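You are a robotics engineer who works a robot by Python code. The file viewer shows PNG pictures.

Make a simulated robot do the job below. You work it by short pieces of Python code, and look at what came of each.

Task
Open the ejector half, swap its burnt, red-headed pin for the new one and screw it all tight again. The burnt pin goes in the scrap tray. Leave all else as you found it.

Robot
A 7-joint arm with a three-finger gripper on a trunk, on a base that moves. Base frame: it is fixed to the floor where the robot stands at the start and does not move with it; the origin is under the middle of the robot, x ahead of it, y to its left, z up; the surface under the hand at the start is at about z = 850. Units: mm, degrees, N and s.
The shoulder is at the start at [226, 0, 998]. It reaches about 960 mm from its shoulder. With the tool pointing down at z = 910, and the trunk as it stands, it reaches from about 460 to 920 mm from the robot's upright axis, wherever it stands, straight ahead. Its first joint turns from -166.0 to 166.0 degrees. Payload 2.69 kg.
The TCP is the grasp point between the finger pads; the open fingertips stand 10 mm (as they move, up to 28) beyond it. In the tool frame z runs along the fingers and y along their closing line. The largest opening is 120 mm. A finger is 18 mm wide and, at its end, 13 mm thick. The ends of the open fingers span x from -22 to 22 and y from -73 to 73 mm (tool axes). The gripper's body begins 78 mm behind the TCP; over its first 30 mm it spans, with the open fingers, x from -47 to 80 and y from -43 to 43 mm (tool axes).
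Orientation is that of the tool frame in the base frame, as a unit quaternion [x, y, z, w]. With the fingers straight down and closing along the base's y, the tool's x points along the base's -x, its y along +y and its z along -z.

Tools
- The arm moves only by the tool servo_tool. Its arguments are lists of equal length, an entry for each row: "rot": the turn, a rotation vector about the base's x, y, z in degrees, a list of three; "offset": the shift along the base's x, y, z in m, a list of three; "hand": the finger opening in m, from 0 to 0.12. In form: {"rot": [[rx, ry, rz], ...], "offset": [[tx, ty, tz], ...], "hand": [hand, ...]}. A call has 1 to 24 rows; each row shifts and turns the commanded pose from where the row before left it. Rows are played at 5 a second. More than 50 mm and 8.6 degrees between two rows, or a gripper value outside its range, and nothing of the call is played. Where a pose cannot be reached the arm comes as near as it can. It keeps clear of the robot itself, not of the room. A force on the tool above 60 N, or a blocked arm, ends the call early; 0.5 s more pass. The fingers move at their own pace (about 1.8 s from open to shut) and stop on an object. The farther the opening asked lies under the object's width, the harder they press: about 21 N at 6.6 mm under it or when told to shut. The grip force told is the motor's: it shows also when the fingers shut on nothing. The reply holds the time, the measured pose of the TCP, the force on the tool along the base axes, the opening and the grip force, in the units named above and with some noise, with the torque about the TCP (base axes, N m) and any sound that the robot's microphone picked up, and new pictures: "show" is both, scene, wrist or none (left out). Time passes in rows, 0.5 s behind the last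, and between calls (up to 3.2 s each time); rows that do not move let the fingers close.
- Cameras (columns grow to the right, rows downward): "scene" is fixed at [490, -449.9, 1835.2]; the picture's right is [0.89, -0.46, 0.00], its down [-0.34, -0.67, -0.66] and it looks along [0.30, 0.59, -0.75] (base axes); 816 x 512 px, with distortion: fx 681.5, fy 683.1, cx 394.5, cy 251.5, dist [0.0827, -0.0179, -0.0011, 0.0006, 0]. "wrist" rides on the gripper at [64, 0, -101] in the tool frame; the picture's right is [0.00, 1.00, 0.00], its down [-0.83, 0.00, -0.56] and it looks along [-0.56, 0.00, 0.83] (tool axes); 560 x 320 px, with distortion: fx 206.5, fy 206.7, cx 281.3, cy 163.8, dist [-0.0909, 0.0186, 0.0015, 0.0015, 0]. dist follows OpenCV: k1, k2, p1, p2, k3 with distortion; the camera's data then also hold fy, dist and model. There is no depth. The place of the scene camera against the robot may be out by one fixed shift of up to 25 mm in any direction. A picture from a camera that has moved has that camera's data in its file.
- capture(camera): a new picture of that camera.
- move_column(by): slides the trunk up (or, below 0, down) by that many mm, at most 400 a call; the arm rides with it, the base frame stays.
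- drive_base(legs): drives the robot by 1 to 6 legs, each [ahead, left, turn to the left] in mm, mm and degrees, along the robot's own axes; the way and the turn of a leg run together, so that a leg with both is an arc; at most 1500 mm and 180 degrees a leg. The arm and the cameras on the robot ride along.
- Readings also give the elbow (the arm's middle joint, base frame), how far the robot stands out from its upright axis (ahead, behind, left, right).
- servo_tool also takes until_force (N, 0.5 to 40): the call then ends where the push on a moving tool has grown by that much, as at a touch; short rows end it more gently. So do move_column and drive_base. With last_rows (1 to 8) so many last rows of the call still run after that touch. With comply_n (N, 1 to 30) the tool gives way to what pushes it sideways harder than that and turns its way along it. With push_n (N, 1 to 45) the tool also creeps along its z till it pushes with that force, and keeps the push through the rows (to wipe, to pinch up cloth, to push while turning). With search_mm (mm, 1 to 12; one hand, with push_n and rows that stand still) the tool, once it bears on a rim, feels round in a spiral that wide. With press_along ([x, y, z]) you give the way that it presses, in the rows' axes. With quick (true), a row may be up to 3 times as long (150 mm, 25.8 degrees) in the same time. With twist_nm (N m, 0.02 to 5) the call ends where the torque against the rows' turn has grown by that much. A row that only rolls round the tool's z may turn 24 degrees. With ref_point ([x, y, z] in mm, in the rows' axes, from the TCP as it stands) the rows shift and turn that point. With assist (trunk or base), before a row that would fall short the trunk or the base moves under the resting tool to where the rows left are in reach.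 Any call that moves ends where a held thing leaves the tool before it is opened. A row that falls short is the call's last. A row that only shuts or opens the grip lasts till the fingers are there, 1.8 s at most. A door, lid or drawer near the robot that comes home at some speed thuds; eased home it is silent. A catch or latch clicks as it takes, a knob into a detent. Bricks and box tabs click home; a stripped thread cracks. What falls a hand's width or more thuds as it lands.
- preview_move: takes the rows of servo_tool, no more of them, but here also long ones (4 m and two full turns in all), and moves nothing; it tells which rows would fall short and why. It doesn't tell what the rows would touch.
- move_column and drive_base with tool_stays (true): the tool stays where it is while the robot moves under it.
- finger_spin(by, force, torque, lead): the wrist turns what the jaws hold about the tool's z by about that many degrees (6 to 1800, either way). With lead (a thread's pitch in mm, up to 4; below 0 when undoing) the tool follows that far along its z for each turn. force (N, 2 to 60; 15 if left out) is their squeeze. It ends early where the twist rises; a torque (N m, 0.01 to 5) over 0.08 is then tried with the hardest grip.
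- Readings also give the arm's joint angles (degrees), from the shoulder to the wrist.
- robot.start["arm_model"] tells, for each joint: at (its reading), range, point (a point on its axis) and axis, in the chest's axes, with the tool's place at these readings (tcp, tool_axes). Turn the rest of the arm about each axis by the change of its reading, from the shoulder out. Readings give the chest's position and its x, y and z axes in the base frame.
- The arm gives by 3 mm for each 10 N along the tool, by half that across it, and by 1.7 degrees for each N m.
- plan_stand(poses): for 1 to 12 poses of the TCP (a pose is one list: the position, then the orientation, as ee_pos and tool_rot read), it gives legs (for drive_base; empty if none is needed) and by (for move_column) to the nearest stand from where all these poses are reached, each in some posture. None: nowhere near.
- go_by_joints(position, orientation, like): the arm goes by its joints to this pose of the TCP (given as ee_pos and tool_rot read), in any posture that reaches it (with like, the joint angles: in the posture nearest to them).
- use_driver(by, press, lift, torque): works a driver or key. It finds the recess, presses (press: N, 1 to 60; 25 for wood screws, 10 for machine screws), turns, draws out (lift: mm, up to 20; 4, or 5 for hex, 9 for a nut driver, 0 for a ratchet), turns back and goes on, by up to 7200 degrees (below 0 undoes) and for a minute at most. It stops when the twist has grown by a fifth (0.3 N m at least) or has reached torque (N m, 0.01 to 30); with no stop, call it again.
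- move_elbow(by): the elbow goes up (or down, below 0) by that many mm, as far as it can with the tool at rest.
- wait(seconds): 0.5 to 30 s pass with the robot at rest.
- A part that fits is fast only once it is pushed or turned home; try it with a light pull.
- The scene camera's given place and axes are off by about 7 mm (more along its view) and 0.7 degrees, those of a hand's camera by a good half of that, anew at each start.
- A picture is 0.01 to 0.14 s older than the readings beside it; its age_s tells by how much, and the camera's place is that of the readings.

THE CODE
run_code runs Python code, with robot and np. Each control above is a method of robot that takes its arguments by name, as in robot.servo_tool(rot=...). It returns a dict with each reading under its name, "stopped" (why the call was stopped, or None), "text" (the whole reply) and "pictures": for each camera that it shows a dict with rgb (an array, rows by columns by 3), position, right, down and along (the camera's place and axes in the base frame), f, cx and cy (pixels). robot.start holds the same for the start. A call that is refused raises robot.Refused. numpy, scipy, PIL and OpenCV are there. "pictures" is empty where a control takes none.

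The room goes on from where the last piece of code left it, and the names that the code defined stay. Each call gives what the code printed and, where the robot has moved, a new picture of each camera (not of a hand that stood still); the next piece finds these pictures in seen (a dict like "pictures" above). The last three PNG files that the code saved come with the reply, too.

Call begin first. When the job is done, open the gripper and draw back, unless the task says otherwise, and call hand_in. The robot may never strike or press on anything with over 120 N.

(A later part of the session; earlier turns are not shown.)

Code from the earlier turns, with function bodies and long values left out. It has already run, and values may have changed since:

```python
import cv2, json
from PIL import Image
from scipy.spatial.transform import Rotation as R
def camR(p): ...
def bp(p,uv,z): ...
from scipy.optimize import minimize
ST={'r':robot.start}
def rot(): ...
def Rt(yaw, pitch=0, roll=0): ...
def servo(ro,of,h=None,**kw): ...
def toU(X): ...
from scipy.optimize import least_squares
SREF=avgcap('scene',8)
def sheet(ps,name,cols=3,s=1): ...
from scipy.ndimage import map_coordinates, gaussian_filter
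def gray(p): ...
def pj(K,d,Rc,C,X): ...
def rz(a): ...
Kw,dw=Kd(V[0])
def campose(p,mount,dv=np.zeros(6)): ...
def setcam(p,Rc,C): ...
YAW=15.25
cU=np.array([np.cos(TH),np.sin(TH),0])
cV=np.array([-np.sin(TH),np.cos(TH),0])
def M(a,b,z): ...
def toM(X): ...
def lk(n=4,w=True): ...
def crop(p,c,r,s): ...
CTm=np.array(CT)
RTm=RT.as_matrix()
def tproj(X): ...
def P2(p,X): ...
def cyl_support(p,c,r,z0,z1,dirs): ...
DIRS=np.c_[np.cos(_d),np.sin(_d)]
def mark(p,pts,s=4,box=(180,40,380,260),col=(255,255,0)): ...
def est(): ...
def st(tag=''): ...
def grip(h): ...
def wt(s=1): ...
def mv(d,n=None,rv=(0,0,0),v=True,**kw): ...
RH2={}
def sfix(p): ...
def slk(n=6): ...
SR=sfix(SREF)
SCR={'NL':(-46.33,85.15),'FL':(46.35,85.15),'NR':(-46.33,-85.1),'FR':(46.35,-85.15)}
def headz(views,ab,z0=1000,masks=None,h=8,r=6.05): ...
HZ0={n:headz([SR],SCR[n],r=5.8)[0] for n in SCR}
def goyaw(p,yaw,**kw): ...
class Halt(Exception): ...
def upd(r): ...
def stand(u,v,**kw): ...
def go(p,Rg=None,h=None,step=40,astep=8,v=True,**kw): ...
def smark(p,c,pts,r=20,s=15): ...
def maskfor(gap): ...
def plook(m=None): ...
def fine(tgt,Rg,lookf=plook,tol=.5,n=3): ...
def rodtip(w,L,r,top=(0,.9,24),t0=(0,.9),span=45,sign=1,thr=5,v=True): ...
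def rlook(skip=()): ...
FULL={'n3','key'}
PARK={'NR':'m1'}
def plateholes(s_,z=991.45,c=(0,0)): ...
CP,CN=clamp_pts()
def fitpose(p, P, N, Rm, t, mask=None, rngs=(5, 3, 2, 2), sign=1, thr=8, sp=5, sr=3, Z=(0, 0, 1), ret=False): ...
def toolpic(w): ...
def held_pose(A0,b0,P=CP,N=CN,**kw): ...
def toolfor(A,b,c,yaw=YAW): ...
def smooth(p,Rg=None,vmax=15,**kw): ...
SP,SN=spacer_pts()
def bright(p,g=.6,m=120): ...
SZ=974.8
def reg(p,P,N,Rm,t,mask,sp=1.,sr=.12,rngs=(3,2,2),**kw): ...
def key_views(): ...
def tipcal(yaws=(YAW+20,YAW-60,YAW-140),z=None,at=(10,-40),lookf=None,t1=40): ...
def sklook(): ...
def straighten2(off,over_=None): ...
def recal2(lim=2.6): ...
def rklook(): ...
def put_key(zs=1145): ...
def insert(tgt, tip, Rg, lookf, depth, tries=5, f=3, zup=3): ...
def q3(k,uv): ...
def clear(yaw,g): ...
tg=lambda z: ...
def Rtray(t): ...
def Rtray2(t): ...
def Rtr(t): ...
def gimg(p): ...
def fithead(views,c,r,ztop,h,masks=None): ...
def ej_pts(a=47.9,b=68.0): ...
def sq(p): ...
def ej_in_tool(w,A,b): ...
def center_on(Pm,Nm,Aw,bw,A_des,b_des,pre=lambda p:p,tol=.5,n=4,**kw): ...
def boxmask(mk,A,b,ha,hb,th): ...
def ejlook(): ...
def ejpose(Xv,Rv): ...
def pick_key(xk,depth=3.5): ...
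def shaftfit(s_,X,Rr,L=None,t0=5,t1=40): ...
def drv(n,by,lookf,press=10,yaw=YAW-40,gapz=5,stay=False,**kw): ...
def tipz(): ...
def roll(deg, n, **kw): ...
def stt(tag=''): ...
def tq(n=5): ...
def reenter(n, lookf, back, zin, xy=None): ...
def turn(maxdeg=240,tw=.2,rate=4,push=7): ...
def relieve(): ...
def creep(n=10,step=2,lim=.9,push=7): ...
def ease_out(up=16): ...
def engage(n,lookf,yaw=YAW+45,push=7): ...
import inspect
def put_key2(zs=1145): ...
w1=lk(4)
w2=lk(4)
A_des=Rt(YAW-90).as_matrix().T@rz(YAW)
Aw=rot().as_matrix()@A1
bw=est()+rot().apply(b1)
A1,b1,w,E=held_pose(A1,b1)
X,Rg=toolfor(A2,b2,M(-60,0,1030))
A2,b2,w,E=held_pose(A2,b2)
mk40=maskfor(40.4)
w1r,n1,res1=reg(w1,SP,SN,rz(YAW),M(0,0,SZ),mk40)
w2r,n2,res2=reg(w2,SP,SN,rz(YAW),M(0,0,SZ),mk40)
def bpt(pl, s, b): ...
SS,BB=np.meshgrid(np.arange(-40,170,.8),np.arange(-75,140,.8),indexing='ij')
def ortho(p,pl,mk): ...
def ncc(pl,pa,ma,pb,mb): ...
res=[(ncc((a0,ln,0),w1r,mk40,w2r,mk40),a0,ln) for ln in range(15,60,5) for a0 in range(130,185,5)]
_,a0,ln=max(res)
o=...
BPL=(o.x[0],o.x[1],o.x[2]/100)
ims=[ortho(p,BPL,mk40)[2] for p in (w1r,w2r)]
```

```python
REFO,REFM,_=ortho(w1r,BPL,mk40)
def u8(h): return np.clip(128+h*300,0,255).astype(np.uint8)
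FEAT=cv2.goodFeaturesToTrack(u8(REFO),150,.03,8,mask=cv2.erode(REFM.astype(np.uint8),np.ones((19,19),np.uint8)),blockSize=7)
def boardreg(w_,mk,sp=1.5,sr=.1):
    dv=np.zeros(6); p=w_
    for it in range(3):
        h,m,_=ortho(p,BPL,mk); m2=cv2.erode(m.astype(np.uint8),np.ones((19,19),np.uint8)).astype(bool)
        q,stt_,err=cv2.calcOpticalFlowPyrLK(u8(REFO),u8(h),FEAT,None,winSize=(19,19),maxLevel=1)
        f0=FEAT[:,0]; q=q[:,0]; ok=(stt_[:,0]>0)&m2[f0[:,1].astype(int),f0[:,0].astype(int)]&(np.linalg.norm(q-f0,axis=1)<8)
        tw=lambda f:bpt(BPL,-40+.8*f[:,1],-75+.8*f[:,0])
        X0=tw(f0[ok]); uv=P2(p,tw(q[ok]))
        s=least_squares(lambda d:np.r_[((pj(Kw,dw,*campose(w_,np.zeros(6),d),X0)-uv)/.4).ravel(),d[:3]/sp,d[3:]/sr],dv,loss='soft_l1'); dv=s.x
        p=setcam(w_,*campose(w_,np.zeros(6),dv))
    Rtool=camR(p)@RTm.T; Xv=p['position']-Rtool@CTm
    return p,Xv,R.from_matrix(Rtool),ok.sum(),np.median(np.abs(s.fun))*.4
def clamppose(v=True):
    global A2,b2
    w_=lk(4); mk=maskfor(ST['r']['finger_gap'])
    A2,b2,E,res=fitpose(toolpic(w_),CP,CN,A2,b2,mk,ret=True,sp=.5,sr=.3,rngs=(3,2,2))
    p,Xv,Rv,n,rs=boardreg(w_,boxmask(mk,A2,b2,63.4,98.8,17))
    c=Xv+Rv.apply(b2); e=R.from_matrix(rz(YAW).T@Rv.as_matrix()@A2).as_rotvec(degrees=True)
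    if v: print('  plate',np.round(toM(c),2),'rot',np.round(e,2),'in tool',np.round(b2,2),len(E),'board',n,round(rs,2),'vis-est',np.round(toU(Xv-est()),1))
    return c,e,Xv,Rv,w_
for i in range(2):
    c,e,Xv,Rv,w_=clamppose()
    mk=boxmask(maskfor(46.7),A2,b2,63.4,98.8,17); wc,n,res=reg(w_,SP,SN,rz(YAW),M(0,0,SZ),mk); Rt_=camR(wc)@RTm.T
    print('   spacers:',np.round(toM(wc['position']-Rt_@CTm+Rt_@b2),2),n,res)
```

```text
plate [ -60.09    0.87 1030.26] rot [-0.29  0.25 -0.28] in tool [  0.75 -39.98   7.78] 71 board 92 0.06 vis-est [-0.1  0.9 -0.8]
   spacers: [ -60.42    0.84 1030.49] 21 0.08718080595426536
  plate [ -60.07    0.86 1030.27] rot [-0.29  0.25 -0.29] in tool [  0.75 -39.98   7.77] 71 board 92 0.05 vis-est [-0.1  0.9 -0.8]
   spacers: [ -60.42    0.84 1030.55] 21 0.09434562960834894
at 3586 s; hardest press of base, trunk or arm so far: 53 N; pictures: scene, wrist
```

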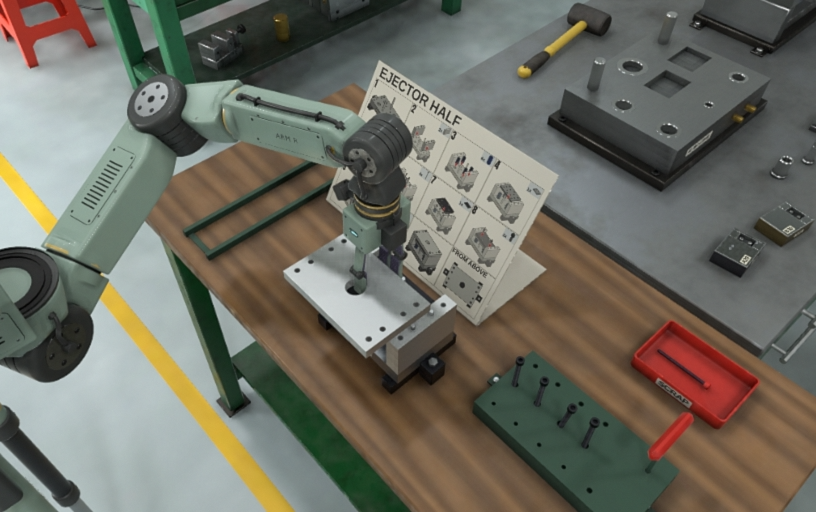

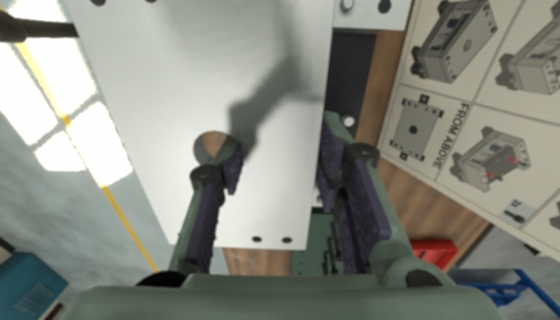

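```python
def clampto(z,tol=.35,n=6,off=(0,0)):
    tgt=M(off[0],off[1],z)
    for i in range(n+1):
        c,e,Xv,Rv,w_=clamppose()
        d=tgt-c
        if (np.linalg.norm(d[:2])<tol and abs(d[2])<1.2 and abs(e[2])<.17 and np.linalg.norm(e[:2])<.4) or i==n: break
        if np.linalg.norm(d)>6: raise Halt()
        X,Rg=toolfor(A2,b2,tgt); rv=(Rg*Rv.inv()).as_rotvec(degrees=True)
        if abs(e[2])<.15 and np.linalg.norm(e[:2])<.35: servo([[0,0,0]],[d/1000])
        else: servo([rv],[(X-Xv)/1000])
    return c,e
X,Rg=toolfor(A2,b2,M(0,0,1030)); smooth(X,Rg,vmax=10)
X,Rg=toolfor(A2,b2,M(0,0,1005)); smooth(X,Rg,vmax=4)
c,e=clampto(1004)
s=slk(); sheet([crop(s,P2(s,M(0,0,985))[0],85,5)],'s1.png',1)
```

```text
smooth M [  39.9    0.5 1038.6] ypr [-74.5   0.2  -2. ] F [ -0.4   0.9 -10.8] T [ 0.03 -0.39  0.01] gap 46.7 gf 21.1 q [ -19  114   81   81 -114 -103   23]
smooth M [  39.6   -1.5 1009.9] ypr [-74.5   0.2  -2. ] F [ -0.3   0.3 -10.7] T [-0.02 -0.45 -0.01] gap 46.7 gf 20.7 q [ -20  112   83   84 -113 -100   22]
  plate [   0.58   -0.41 1002.33] rot [0.08 0.05 0.23] in tool [  0.54 -40.06   7.76] 81 board 71 0.06 vis-est [ 1.   0.2 -1.3]
  plate [  -0.02    0.17 1003.84] rot [-0.28 -0.24  0.22] in tool [  0.54 -40.04   7.77] 82 board 72 0.06 vis-est [ 1.1  0.2 -0.5]
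  plate [   0.01    0.9  1004.26] rot [ 0.    0.18 -0.27] in tool [  0.5  -40.03   7.81] 82 board 72 0.06 vis-est [ 1.   0.3 -0.6]
  plate [   0.09   -0.23 1003.65] rot [-0.03  0.21  0.17] in tool [  0.53 -40.05   7.79] 81 board 72 0.06 vis-est [ 0.9  0.5 -0.8]
  plate [  -0.52   -0.28 1004.19] rot [-0.03 -0.18 -0.17] in tool [  0.47 -40.03   7.85] 83 board 73 0.07 vis-est [ 1.   0.9 -1. ]
  plate [  -0.54    0.84 1003.61] rot [-0.04 -0.26 -0.18] in tool [  0.47 -40.04   7.83] 82 board 73 0.06 vis-est [ 1.   0.9 -1.3]
  plate [   0.95   -0.59 1004.11] rot [0.3  0.1  0.36] in tool [  0.49 -40.04   7.81] 81 board 71 0.07 vis-est [ 1.2  0.5 -1.7]
at 3598 s; hardest press of base, trunk or arm so far: 53 N; pictures: scene, wrist, s1.png
```

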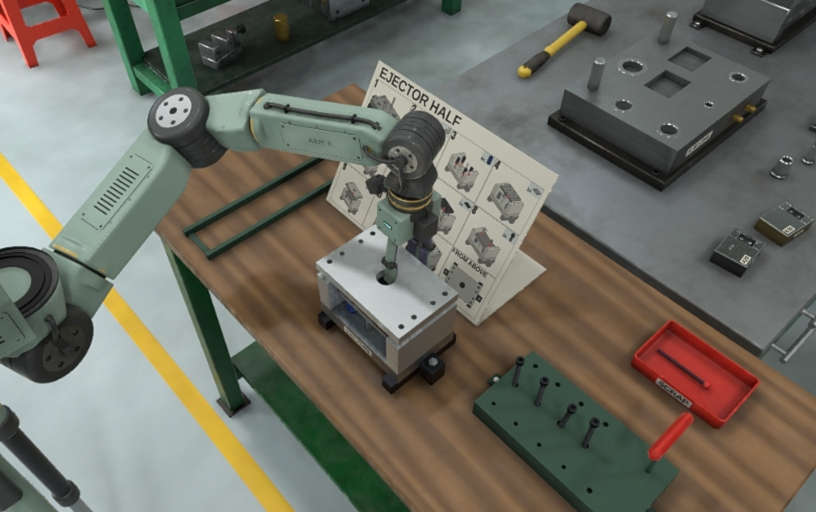

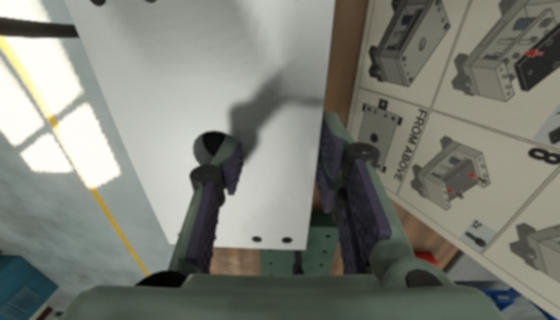

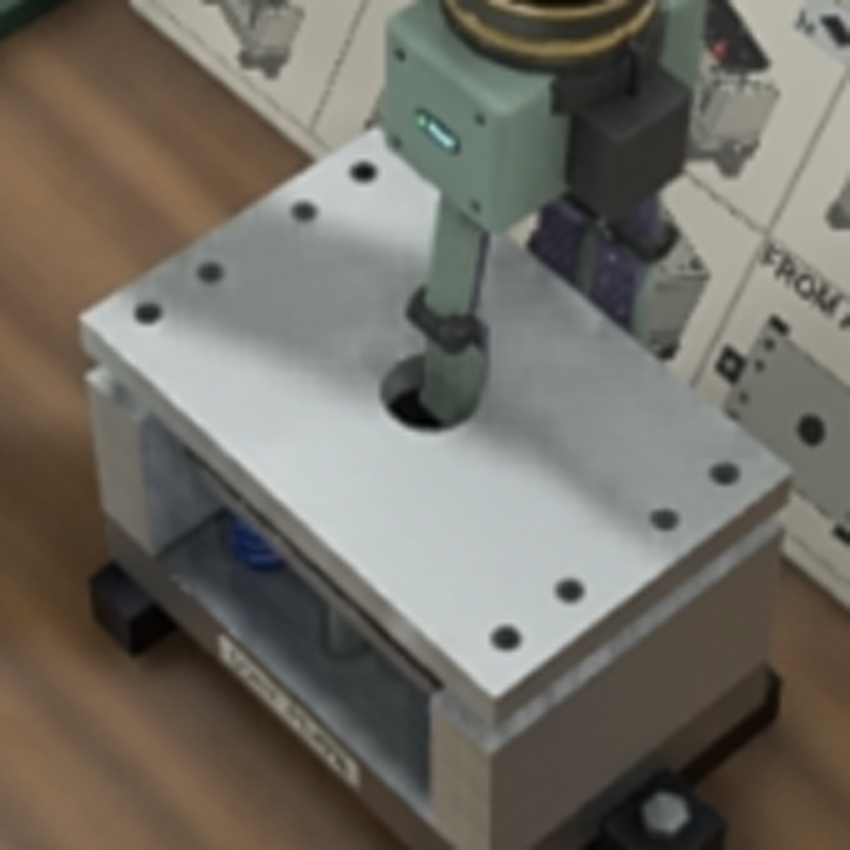

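```python
def clampto(z,tol=.4,n=8,off=(0,0),gain=.6):
    tgt=M(off[0],off[1],z)
    for i in range(n+1):
        c,e,Xv,Rv,w_=clamppose()
        d=tgt-c
        if (np.linalg.norm(d[:2])<tol and abs(d[2])<1.2 and abs(e[2])<.2 and np.linalg.norm(e[:2])<.4) or i==n: break
        if np.linalg.norm(d)>6: raise Halt()
        X,Rg=toolfor(A2,b2,tgt); rv=(Rg*Rv.inv()).as_rotvec(degrees=True)
        servo([rv*gain],[(X-Xv)*gain/1000])
    return c,e
c,e=clampto(1003)
r=mv((0,0,-14),20,until_force=4); wt(.5)
c,e,Xv,Rv,w_=clamppose()
s=slk(); sheet([crop(s,P2(s,M(0,0,985))[0],85,5)],'s1.png',1)
```

```text
plate [   0.94   -0.59 1004.1 ] rot [0.31 0.07 0.36] in tool [  0.48 -40.05   7.82] 82 board 71 0.07 vis-est [ 1.2  0.5 -1.7]
  plate [   1.02   -0.17 1003.39] rot [0.31 0.12 0.35] in tool [  0.49 -40.05   7.82] 82 board 70 0.06 vis-est [ 1.1  1.1 -0.8]
  plate [  -0.03   -0.43 1002.94] rot [-0.44  0.16 -0.2 ] in tool [  0.49 -40.04   7.8 ] 82 board 73 0.07 vis-est [ 0.8  1.  -1.1]
  plate [  -0.11   -0.25 1002.94] rot [-0.04 -0.18 -0.16] in tool [  0.48 -40.04   7.82] 82 board 73 0.07 vis-est [ 1.1  0.7 -0.7]
mv M [  39.9   -0.7 1000.6] ypr [-74.9   0.3  -1.8] F [  0.5   2.5 -11.7] T [ 0.07 -0.46  0.01] gap 46.7 gf 21.3 q [ -20  111   82   85 -112 -100   22]
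   >> stopped in row 19: the force on the tool changed by as much as was asked; 
wait M [  39.5   -1.4 1001. ] ypr [-74.8   0.1  -1.7] F [  1.1   2.  -10.9] T [ 0.1  -0.49  0.07] gap 46.7 gf 21.3 q [ -20  111   82   85 -112 -100   22]
   >> mean force: [0.6, 2.05, -11.33]
  plate [  0.11  -0.33 992.83] rot [-0.08 -0.39  0.05] in tool [  0.42 -40.05   8.01] 81 board 66 0.07 vis-est [ 1.1  1.1 -1.3]
at 3607 s; hardest press of base, trunk or arm so far: 53 N; pictures: scene, wrist, s1.png
```

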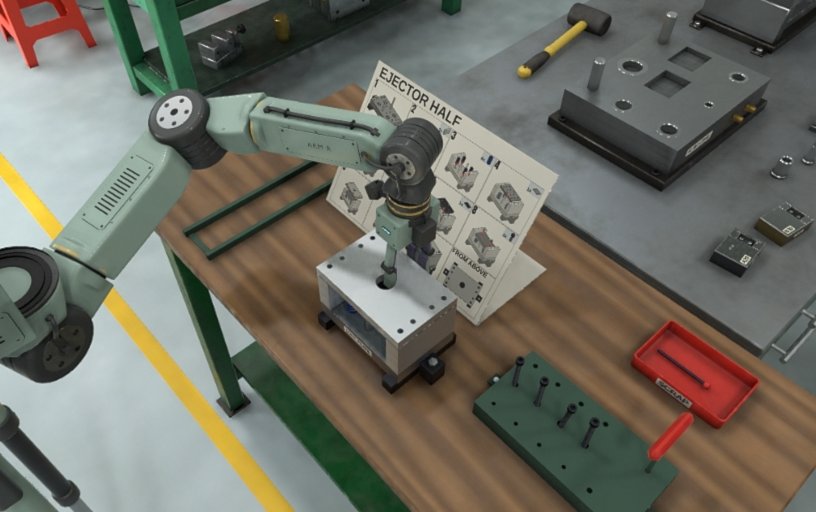

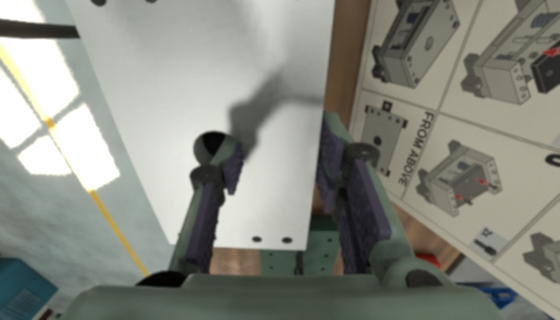

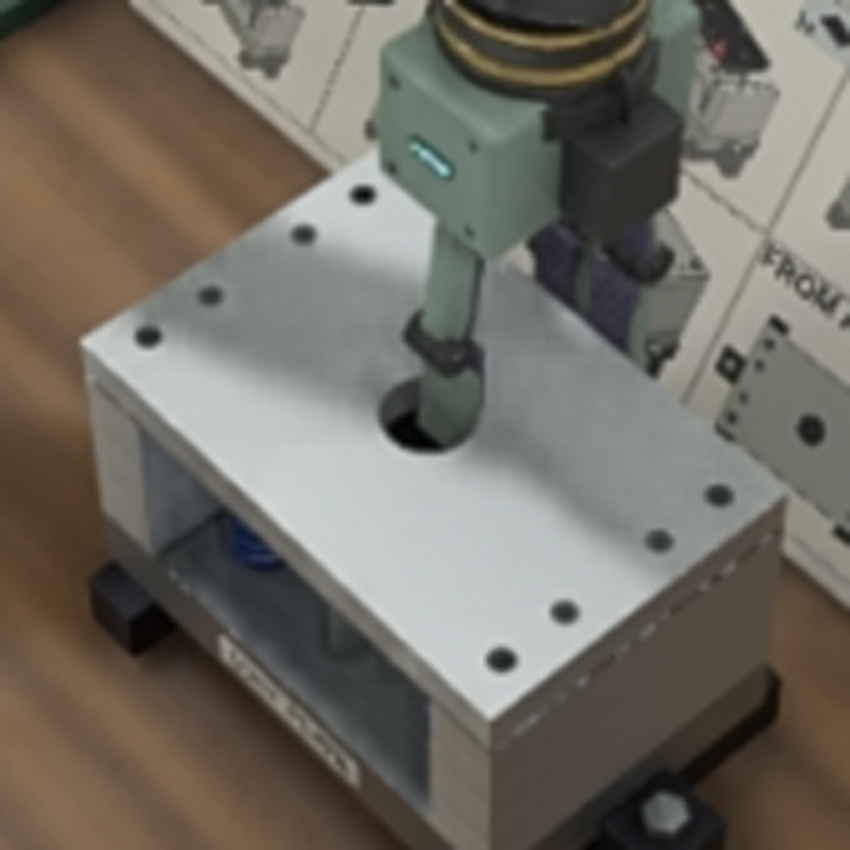

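```python
for i in range(8):
    mv((0,0.25 if i<2 else 0,-.7),2,v=False); r=upd(robot.wait(seconds=.5)); F=toU(r['mean force']); print(np.round(F,1),round(est()[2],1))
    if F[2]>-3: break
c,e,Xv,Rv,w_=clamppose()
if c[2]<992.3:
    grip(.058); c,e,Xv,Rv,w_=clamppose()
    A2,b2,w,E=held_pose(A2,b2)
```

```text
[  1.8   1.6 -11.6] 1001.0
[ 2.1  1.6 -9.8] 1000.5
[  2.4   1.8 -10. ] 999.1
[ 2.   1.6 -9.8] 999.1
[ 2.7  1.2 -9.1] 999.1
[ 2.8  1.4 -7.5] 998.7
[ 3.1  1.3 -7.1] 998.5
[ 1.   3.2 -4.2] 998.7
  plate [  0.19  -0.26 990.67] rot [-0.13 -0.33  0.01] in tool [  0.43 -40.05   8.29] 83 board 65 0.06 vis-est [ 0.1  0.9 -1.1]
grip M [ 38.8  -1.7 999. ] ypr [-74.9   0.2  -1.9] F [ 0.1 -0.  -0.3] T [-0.01 -0.02  0.02] gap 57.9 gf 0.2 q [ -20  110   82   85 -111 -100   22]
   >> mean force: [0.17, 0.04, -0.21]
  plate [  0.53  -0.16 990.6 ] rot [-0.15 -0.32 -0.14] in tool [  0.31 -39.51   8.78] 83 board 60 0.08 vis-est [ 1.4  1.1 -0.9]
  in tool [  0.3  -39.48   8.84] world [ -0.9  -1.3 991.4] rot uvz [-0.09 -0.24 -0.18] n 83 res 0.07
at 3619 s; hardest press of base, trunk or arm so far: 53 N; pictures: scene, wrist
```

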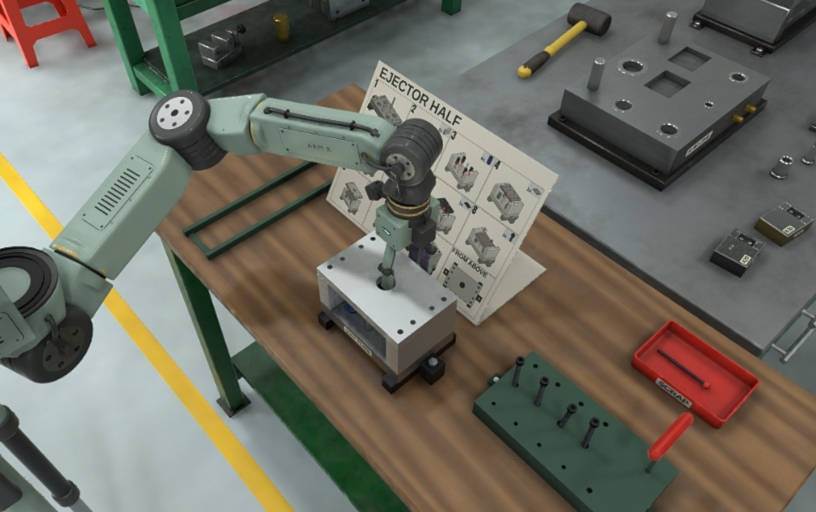

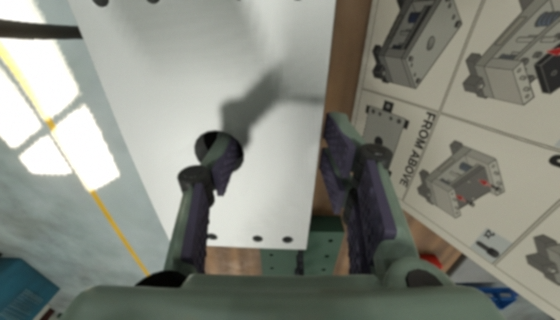

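```python
r=mv((0,0,30),12,until_force=4)
if r['stopped']: raise Halt()
go(M(0,-20,1130),Rt(YAW-90),v=False); goyaw(M(0,-70,1140),YAW)
w=lk(4)
go(M(40,-190,1140),Rt(YAW),v=False)
s=slk(); c=P2(s,M(0,0,985))[0]
print(type(SR),type(SREF))
sheet([crop(SR,c,85,4),crop(s,c,85,4)],'s1.png',2)
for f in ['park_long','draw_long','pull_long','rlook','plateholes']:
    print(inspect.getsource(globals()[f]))
print(PARK,RH2,FULL,SCR,HZ0)
```

```text
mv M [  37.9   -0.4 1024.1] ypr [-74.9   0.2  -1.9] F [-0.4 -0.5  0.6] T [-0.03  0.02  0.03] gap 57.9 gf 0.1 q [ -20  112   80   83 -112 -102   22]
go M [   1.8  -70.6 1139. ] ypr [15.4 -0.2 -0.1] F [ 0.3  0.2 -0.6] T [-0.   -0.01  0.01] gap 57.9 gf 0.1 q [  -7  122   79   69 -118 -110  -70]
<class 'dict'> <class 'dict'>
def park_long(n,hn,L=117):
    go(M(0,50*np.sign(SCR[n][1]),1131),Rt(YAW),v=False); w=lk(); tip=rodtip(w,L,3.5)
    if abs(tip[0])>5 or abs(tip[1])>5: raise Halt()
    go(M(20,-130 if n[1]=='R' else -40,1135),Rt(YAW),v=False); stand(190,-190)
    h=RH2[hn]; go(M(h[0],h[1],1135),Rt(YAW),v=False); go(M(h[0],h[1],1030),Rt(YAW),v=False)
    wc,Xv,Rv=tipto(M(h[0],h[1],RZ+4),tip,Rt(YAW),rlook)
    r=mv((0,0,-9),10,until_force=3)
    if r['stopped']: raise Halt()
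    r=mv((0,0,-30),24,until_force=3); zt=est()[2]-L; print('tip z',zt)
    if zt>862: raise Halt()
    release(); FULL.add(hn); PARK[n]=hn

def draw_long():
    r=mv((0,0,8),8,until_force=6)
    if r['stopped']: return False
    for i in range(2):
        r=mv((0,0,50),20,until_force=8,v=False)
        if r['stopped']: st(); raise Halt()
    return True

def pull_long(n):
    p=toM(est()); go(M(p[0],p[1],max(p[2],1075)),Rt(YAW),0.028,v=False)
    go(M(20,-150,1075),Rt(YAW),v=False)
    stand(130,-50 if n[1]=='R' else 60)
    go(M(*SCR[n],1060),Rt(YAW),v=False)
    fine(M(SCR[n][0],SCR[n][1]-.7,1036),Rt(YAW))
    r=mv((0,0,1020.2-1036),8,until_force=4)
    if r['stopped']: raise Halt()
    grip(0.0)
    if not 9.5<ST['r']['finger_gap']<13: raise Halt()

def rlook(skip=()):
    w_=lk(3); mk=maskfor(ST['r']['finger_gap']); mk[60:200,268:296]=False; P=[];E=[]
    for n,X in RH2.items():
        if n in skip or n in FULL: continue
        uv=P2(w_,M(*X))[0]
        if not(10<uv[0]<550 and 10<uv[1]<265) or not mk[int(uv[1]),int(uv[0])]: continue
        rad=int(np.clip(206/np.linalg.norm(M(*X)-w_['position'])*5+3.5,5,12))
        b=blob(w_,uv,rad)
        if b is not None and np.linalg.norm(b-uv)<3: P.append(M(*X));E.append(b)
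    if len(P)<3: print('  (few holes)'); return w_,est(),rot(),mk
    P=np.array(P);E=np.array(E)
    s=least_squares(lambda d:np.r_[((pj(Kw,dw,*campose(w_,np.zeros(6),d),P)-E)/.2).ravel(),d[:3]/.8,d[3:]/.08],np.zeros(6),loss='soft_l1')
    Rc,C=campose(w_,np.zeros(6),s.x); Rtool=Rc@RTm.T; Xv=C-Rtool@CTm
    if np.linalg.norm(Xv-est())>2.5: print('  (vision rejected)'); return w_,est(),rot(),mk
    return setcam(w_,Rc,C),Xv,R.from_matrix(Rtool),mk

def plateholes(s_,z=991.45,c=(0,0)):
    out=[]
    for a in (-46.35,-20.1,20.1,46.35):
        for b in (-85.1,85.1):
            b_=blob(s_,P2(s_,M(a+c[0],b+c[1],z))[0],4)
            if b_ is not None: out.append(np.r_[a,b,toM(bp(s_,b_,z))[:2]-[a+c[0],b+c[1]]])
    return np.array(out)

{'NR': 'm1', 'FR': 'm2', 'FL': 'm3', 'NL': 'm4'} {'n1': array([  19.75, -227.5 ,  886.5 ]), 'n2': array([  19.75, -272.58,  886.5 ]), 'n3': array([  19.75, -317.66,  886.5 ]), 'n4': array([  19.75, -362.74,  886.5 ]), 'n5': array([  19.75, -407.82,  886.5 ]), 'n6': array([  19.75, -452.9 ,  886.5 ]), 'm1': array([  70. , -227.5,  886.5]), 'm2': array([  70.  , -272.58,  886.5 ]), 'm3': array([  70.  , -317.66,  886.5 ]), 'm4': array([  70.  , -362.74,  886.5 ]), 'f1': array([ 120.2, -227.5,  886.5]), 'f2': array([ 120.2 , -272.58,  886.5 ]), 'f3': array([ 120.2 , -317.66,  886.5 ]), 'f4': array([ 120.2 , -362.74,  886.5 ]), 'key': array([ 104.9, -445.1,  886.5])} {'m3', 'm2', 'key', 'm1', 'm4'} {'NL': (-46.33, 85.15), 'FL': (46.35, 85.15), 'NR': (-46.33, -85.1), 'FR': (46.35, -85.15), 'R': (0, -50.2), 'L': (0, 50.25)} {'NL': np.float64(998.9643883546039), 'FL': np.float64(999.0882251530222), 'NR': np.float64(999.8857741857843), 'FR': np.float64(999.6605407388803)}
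at 3629 s; hardest press of base, trunk or arm so far: 53 N; pictures: scene, wrist, s1.png
```

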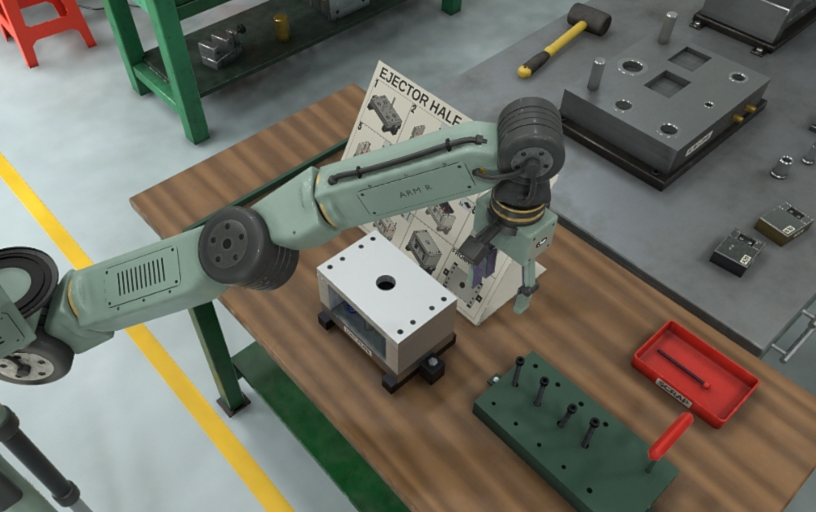

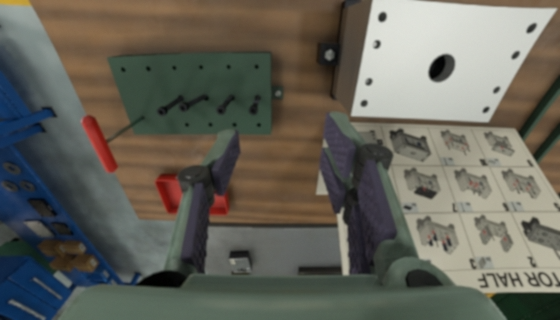

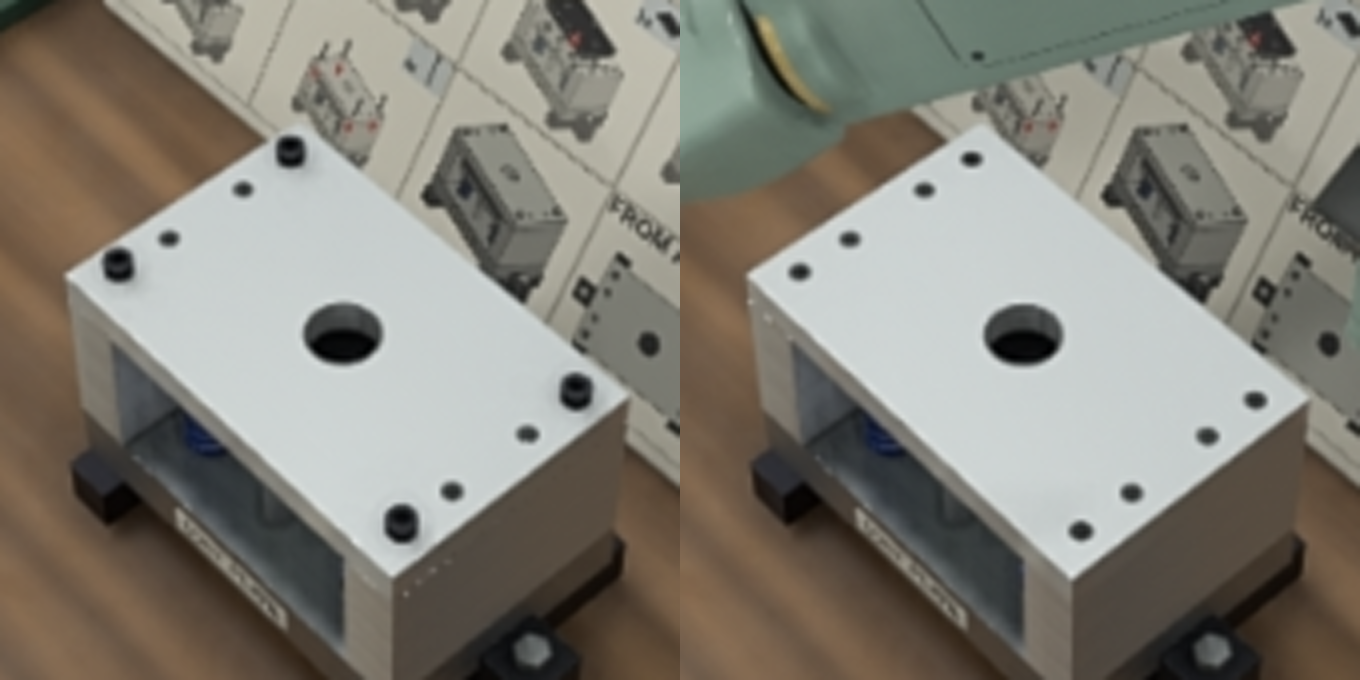

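```python
print(np.round(plateholes(s),2)); print(np.round(plateholes(SREF),2))
go(M(20,-40,1135),Rt(YAW),.028,v=False); stand(190,-190)
views=[];masks=[]
for (a,b,z) in ((60,-230,1030),(60,-295,1030),(60,-360,1045),(100,-295,1030)):
    go(M(a,b,z),Rt(YAW),v=False); wc,Xv,Rv,mk=rlook(); views.append(wc); masks.append(maskfor(28))
go(M(60,-295,1100),v=False)
sheet(views,'s1.png',2)
sheet([gimg(v) for v in views],'s2.png',2)
```

```text
[[-46.35 -85.1   -0.39  -0.15]
 [-46.35  85.1    0.4   -0.52]
 [-20.1  -85.1   -0.69  -0.22]
 [-20.1   85.1    0.26  -0.57]
 [ 20.1  -85.1   -0.91  -0.4 ]
 [ 20.1   85.1    0.18  -0.47]
 [ 46.35 -85.1   -1.13  -0.39]
 [ 46.35  85.1   -0.03  -0.41]]
[[-46.35 -85.1    5.74   3.7 ]
 [-46.35  85.1    7.74   4.21]
 [-20.1  -85.1    3.72   1.68]
 [-20.1   85.1    5.74   1.42]
 [ 20.1  -85.1    3.58   1.45]
 [ 20.1   85.1    5.55   1.5 ]
 [ 46.35 -85.1    5.1    2.83]
 [ 46.35  85.1    7.8    3.86]]
base [ 192. -186.] M [  78.3 -404.7 1135.9] ypr [14.9  0.   0. ] F [ 0.5  0.6 -0.5] T [-0.02  0.01 -0.01] gap 27.7 gf 0.1 q [ -10  121   78   69 -116 -111  -67]
Traceback (most recent call last):
  File "code146", line 8, in <module>
    sheet([gimg(v) for v in views],'s2.png',2)
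    ~~~~~^^^^^^^^^^^^^^^^^^^^^^^^^^^^^^^^^^^^^
  File "code13", line 22, in sheet
    Image.fromarray(im).resize((im.shape[1]*s,im.shape[0]*s),Image.BICUBIC).save(name)
    ~~~~~~~~~~~~~~~^^^^
TypeError: Cannot handle this data type: (1, 1, 3), <f8
at 3641 s; hardest press of base, trunk or arm so far: 53 N; pictures: scene, wrist, s1.png
```

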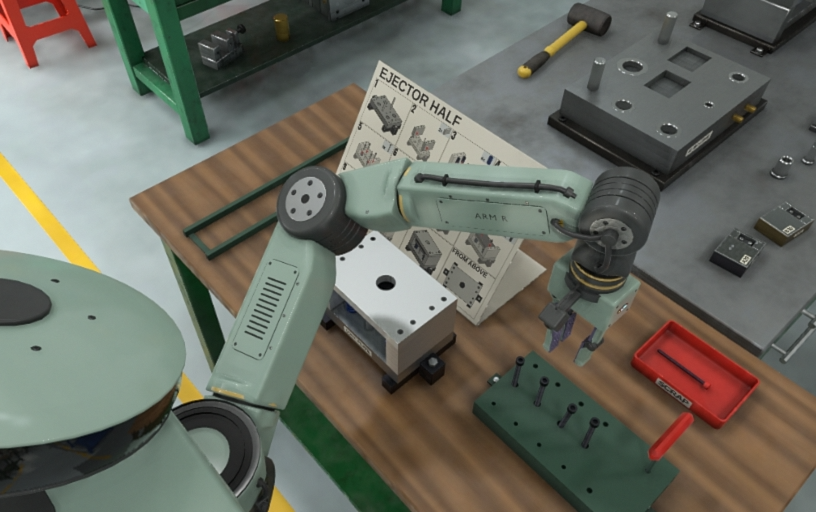

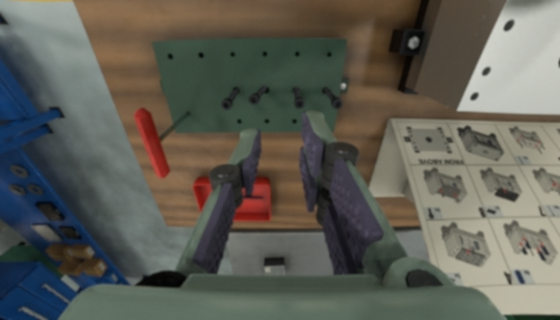

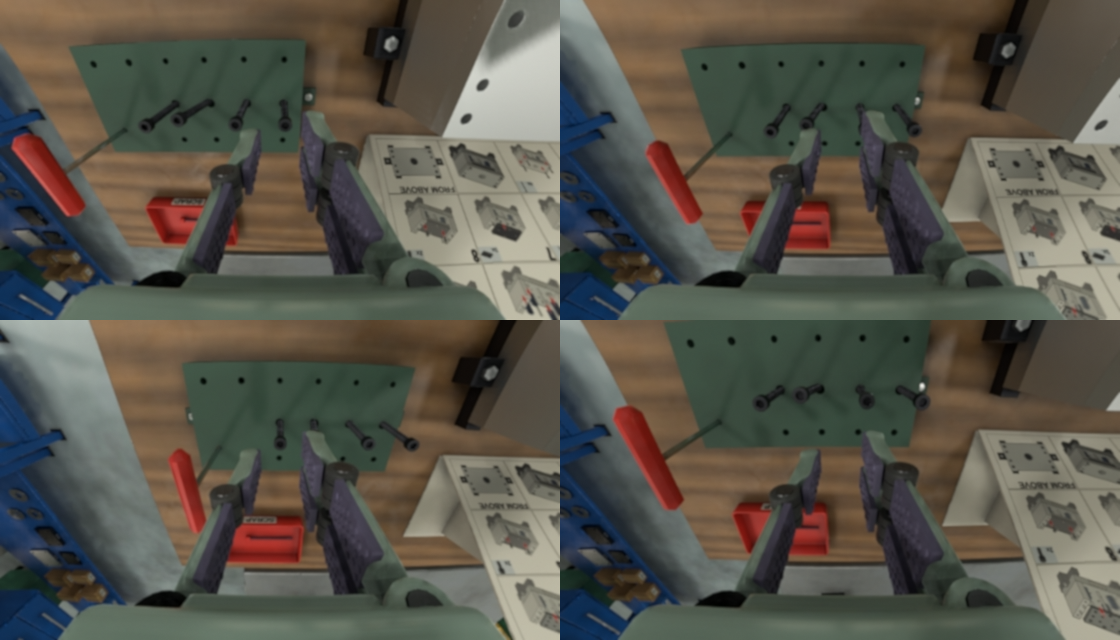

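```python
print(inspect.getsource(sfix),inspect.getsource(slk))
s0=dict(s); s0['rgb']=SR['rgb']
print(np.round(plateholes(s0),2)[2:6])
px={'m1':[(285,123),(353,127),(410,123),(361,81)],'m2':[(237,123),None,(366,122),(306,80)],'m3':[(179,118),(248,121),None,(243,74)],'m4':[(146,125),(211,129),(281,122),(201,83)]}
HEADS={};ims=[]
for n,l in px.items():
    idx=[i for i in range(4) if l[i] is not None]
    c0=np.mean([toM(bp(views[i],l[i],958)) for i in idx],0)
    x,res=fithead([views[i] for i in idx],c0,5.9,959.7,8,[masks[i] for i in idx]); HEADS[n]=x
    print(n,np.round(c0,1),np.round(x,2),round(res,2),'lean',np.round(x[:2]-RH2[n][:2],1))
    v=views[3]; uv=cyl_support(v,x[:2],x[3],x[2]-8,x[2],DIRS)[1]; ims.append(smark(bright(v),P2(v,M(*x[:3]))[0],uv,16,9))
sheet(ims,'s1.png',4)
```

```text
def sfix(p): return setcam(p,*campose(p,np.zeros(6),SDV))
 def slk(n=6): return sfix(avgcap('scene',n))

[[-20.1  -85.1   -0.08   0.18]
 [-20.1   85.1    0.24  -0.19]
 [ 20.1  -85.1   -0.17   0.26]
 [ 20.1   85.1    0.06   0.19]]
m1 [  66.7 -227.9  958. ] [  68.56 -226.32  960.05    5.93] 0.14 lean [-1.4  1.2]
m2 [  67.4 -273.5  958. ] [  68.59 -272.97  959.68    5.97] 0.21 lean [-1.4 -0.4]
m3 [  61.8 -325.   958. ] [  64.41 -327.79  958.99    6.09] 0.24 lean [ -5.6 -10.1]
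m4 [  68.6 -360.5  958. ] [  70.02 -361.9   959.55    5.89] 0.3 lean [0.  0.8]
at 3641 s; hardest press of base, trunk or arm so far: 53 N; pictures: s1.png
```

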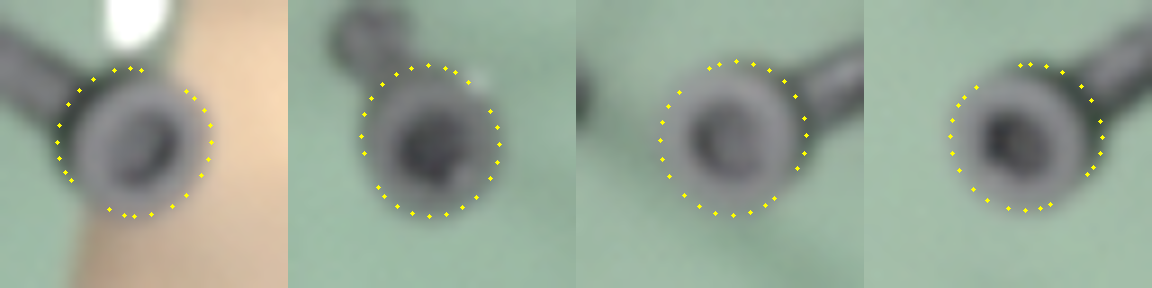

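```python
def take_long(hn,op=.024):
    x=HEADS[hn]; h=RH2[hn]
    p=toM(est()); go(M(p[0],p[1],max(p[2],1060)),Rt(YAW),op,v=False)
    go(M(x[0],x[1],1040),Rt(YAW),v=False); go(M(x[0],x[1]-.7,994),Rt(YAW),v=False)
    wc,Xv,Rv,mk=fine(M(x[0],x[1]-.7,992),Rt(YAW),rlook,tol=.6)
    r=mv((0,0,x[2]+15.5-Xv[2]),8,until_force=3)
    if r['stopped']: raise Halt()
    grip(0.0)
    if not 9.5<ST['r']['finger_gap']<13: raise Halt()
    d=np.r_[h[:2]-x[:2],0]
    r=mv(d*.7+[0,0,6],6,until_force=6)
    if r['stopped']: raise Halt()
    r=mv(d*.3+[0,0,30],15,until_force=6)
    if r['stopped']: raise Halt()
    FULL.discard(hn)
    go(M(h[0],h[1],1135),Rt(YAW),v=False)
def bring_long(n,L=117):
    go(M(30,-200,1135),Rt(YAW),v=False)
    stand(130,-50 if n[1]=='R' else 60)
    go(M(0,50*np.sign(SCR[n][1]),1131),Rt(YAW),v=False); w=lk(); tip=rodtip(w,L,3.5)
    sheet([mark(w,tproj(np.array([tip])),4,(220,60,340,220))],'s1.png',1)
    return tip
take_long('m1'); tip=bring_long('NR')
```

```text
fine err [0.24 0.07 0.11] [-0.02 -0.04 -0.09]
mv M [  69.  -226.7  974.4] ypr [15.3 -0.1 -0. ] F [ 0.9 -0.2  0.6] T [-0.02  0.04 -0.01] gap 24.0 gf 0.1 q [ -44  106   76  105 -109  -98  -65]
grip M [  69.  -226.5  974. ] ypr [15.3 -0.1 -0. ] F [-0.6 -0.9 -0.3] T [-0.02 -0.   -0.02] gap 11.7 gf 20.5 q [ -44  106   76  105 -109  -98  -65]
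   >> mean force: [-0.29, 0.14, -0.3]
mv M [  68.5 -227.8  980.4] ypr [15.3  0.   0. ] F [ 0.  -0.6  0. ] T [ 0.01 -0.02 -0.01] gap 11.7 gf 20.9 q [ -44  106   76  105 -110  -99  -65]
mv M [  69.9 -228.2 1009.2] ypr [15.3  0.   0. ] F [-0.6 -0.  -0.5] T [-0.02 -0.01 -0.01] gap 11.7 gf 20.4 q [ -43  108   73  102 -112 -102  -64]
base [128. -49.] M [ -28.8  -64.5 1134. ] ypr [15.2 -0.3  0.2] F [-0.7 -0.   0.4] T [0. 0. 0.] gap 11.7 gf 21.3 q [ -47  117   62   96 -122 -112  -62]
  rod tip [-0.89 -0.26  3.44] n 24 7 res 0.03
at 3663 s; hardest press of base, trunk or arm so far: 53 N; pictures: scene, wrist, s1.png
```

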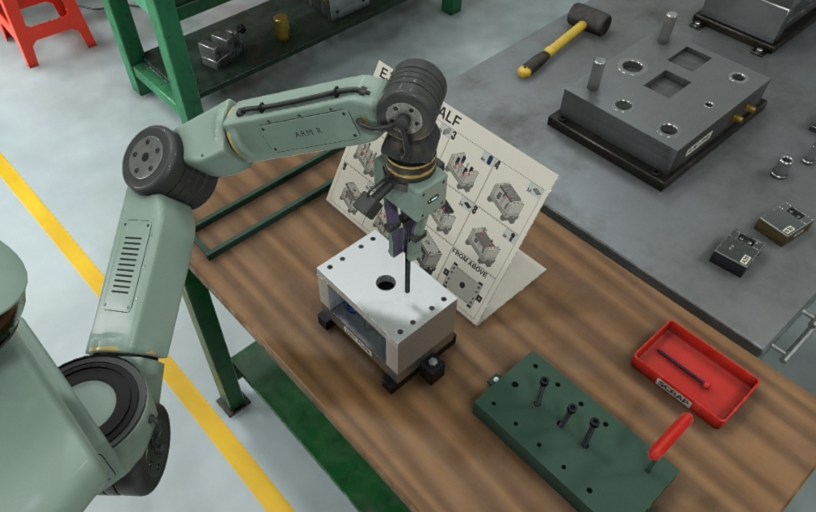

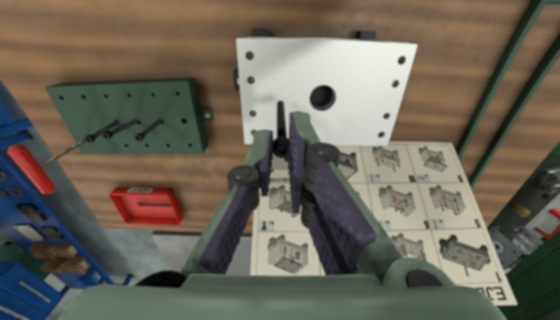

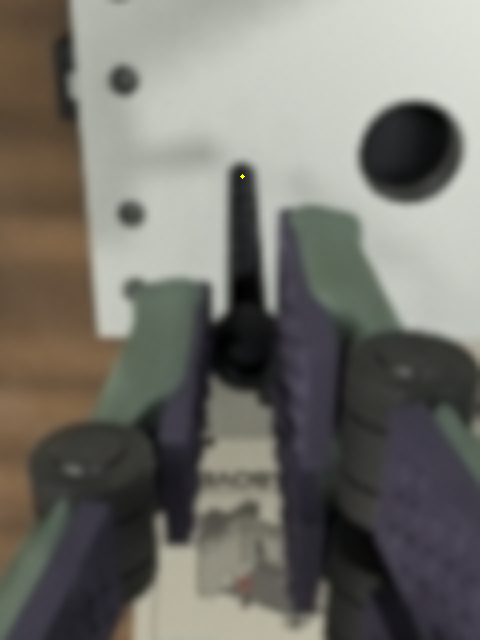

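```python
def drop_long(n,tip):
    head=np.array([0,.9,20.]); ax=tip-head; ax/=np.linalg.norm(ax)
    corr=R.align_vectors([[0,0,1]],[ax])[0]; Rg=Rt(YAW)*corr
    go(M(*SCR[n],1006)-Rg.apply(tip),Rg,v=False)
    if not insert(M(*SCR[n],991.45),tip,Rg,plook,7): raise Halt()
    for k in range(8):
        wc,Xv,Rv,mk=plook(); d=toU(M(*SCR[n],0)-(Xv+Rv.apply(head))); zt=(Xv+Rv.apply(tip))[2]
        dz=min(35,Xv[2]-1016); 
        r=mv((d[0]*.6,d[1]*.6,-dz),int(min(24,max(4,dz/1.5))),until_force=3,v=False); st('down'); print('   head err',np.round(-d[:2],1),r['stopped'])
        if r['stopped'] or dz<35: break
    wc,Xv,Rv,mk=plook(); print('TCP',np.round(toM(Xv),1)); return Xv
Xv=drop_long('NR',tip)
```

```text
tip err [ 0.41  0.16 -0.15] [0.04 0.13 0.19] tries 2
in M [ -46.3  -86.6 1100.5] ypr [15.1  0.4  0.6] F [-0.4 -0.8 -1.1] T [-0.03 -0.01 -0.01] gap 11.3 gf 20.5 q [ -46  116   63  102 -122 -109  -67]
down M [ -46.2  -87.6 1066.2] ypr [15.1  0.5  0.6] F [-0.9  0.1 -0.6] T [-0.02  0.01  0.03] gap 11.3 gf 20.8 q [ -47  113   66  106 -120 -106  -68]
   head err [ 0.3 -0.2] None
down M [ -45.2  -86.6 1031.6] ypr [15.1  0.5  0.6] F [ 1.3 -0.1 -0.7] T [ 0.02  0.05 -0.05] gap 11.3 gf 21.0 q [ -48  111   68  110 -118 -103  -69]
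   head err [ 0.5 -0.7] None
down M [ -46.1  -85.6 1019.5] ypr [14.8  0.5  0.8] F [-2.7  2.  -2.2] T [ 0.04  0.01 -0.02] gap 11.3 gf 20.7 q [ -48  110   69  111 -116 -102  -70]
   head err [ 0.7 -0.3] stopped in row 9: the force on the tool changed by as much as was asked; the commanded pose now lies on the row's line, as far along as the tool got
TCP [ -45.8  -85.8 1019.2]
at 3684 s; hardest press of base, trunk or arm so far: 53 N; pictures: scene, wrist
```

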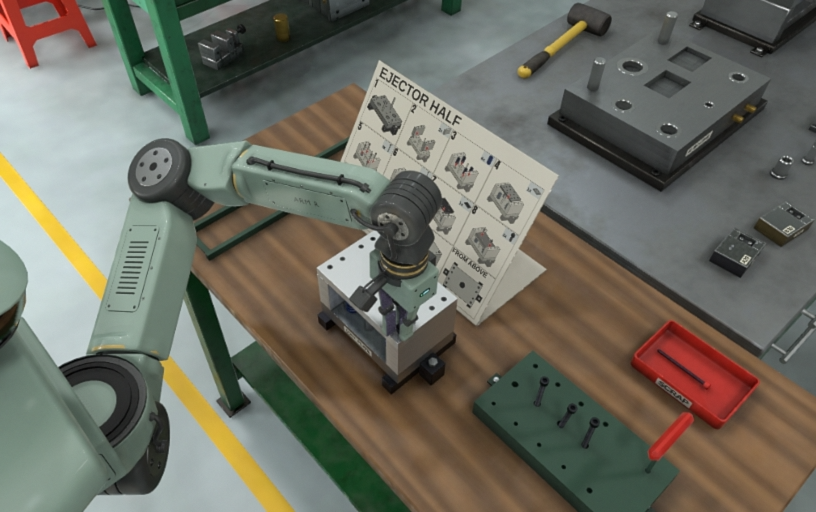

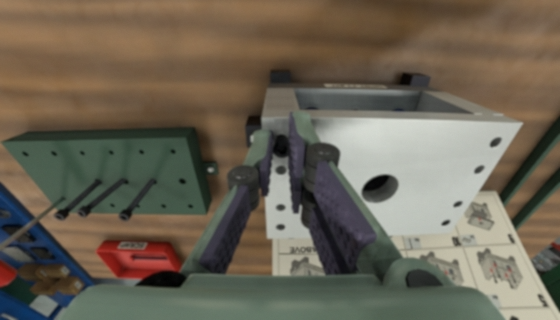

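```python
grip(.026); mv((0,0,45),v=False); go(M(0,-130,1100),Rt(YAW),v=False)
s=slk(); print('head',headz([s],SCR['NR'],z0=1004,r=5.8))
go(M(30,-130,1135),Rt(YAW),v=False); stand(190,-190)
take_long('m2'); tip=bring_long('FR')
if np.linalg.norm(tip[:2])<5: Xv=drop_long('FR',tip)
```

```text
grip M [ -44.9  -87.5 1021. ] ypr [14.9  0.8  0.4] F [-0.7  1.6  0.3] T [0.02 0.01 0.02] gap 26.5 gf 0.0 q [ -48  110   69  111 -117 -102  -69]
   >> mean force: [-0.31, -0.28, 0.0]
head (np.float64(1004.3493161914096), np.int64(13), 13)
base [ 191. -188.] M [  91.7 -270.4 1136.1] ypr [15.5  0.1 -0.5] F [ 0.4 -0.8  0.5] T [-0.   -0.01  0.03] gap 26.5 gf 0.0 q [ -32  118   70   80 -117 -112  -60]
  fine err [ 0.15 -0.09 -0.38] [ 0.19 -0.05 -0.13]
mv M [  70.4 -272.5  974.2] ypr [15.4  0.1 -0.1] F [-0.3 -0.4  0. ] T [ 0.01 -0.    0.02] gap 24.2 gf 0.1 q [ -38  106   77  103 -109  -98  -69]
grip M [  70.4 -272.3  973.9] ypr [15.4  0.1 -0.1] F [0.3 0.  0.2] T [ 0.01 -0.02  0.01] gap 11.7 gf 21.1 q [ -38  106   77  103 -109  -98  -69]
   >> mean force: [0.01, 0.17, -0.17]
mv M [  69.6 -273.8  981.2] ypr [15.4  0.1 -0.1] F [-0.1  0.9 -0.3] T [ 0.02  0.   -0.01] gap 11.7 gf 20.7 q [ -38  106   77  102 -110  -99  -69]
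mv M [  70.1 -273.4 1011.8] ypr [15.4  0.1 -0.2] F [ 0.4  0.2 -0.1] T [ 0.02 -0.03  0.01] gap 11.7 gf 20.9 q [ -37  108   74  100 -111 -102  -68]
base [130. -51.] M [ -31.5  -66.6 1132.3] ypr [15.2  0.  -0.1] F [ 0.8  0.2 -0.6] T [-0.01 -0.01 -0.03] gap 11.7 gf 20.7 q [ -47  116   61   96 -122 -113  -63]
  rod tip [ 0.31 -0.18  3.46] n 24 7 res 0.04
  tip err [ 0.35 -0.79 -0.03] [-0.14  0.07 -0.15] tries 3
in M [  45.1  -89.6 1100.3] ypr [15.2 -0.2  0.7] F [ 0.3 -0.4 -0.6] T [-0.06  0.01  0.  ] gap 11.7 gf 21.2 q [ -37  114   69   85 -113 -111  -57]
down M [  45.   -89.1 1066.9] ypr [15.3 -0.3  0.8] F [ 0.  -0.3 -1. ] T [ 0.01 -0.01 -0.04] gap 11.7 gf 21.2 q [ -38  111   71   89 -111 -108  -58]
   head err [-0.1 -1.8] None
down M [  44.   -88.4 1032.5] ypr [15.3 -0.2  0.9] F [-0.3  0.9 -0.2] T [ 0.08 -0.    0.03] gap 11.7 gf 20.5 q [ -40  109   73   93 -110 -105  -59]
   head err [-0.2 -1.4] None
down M [  46.5  -86.2 1019.6] ypr [15.3 -0.1  0.9] F [-0.5  4.2 -2.2] T [ 0.05 -0.04 -0.01] gap 11.7 gf 20.5 q [ -40  108   74   94 -109 -105  -59]
   head err [-1.4 -1.7] stopped in row 9: the force on the tool changed by as much as was asked; the commanded pose now lies on the row's line, as far along as the tool got
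TCP [  47.1  -85.7 1019.1]
at 3730 s; hardest press of base, trunk or arm so far: 53 N; pictures: scene, wrist, s1.png
```

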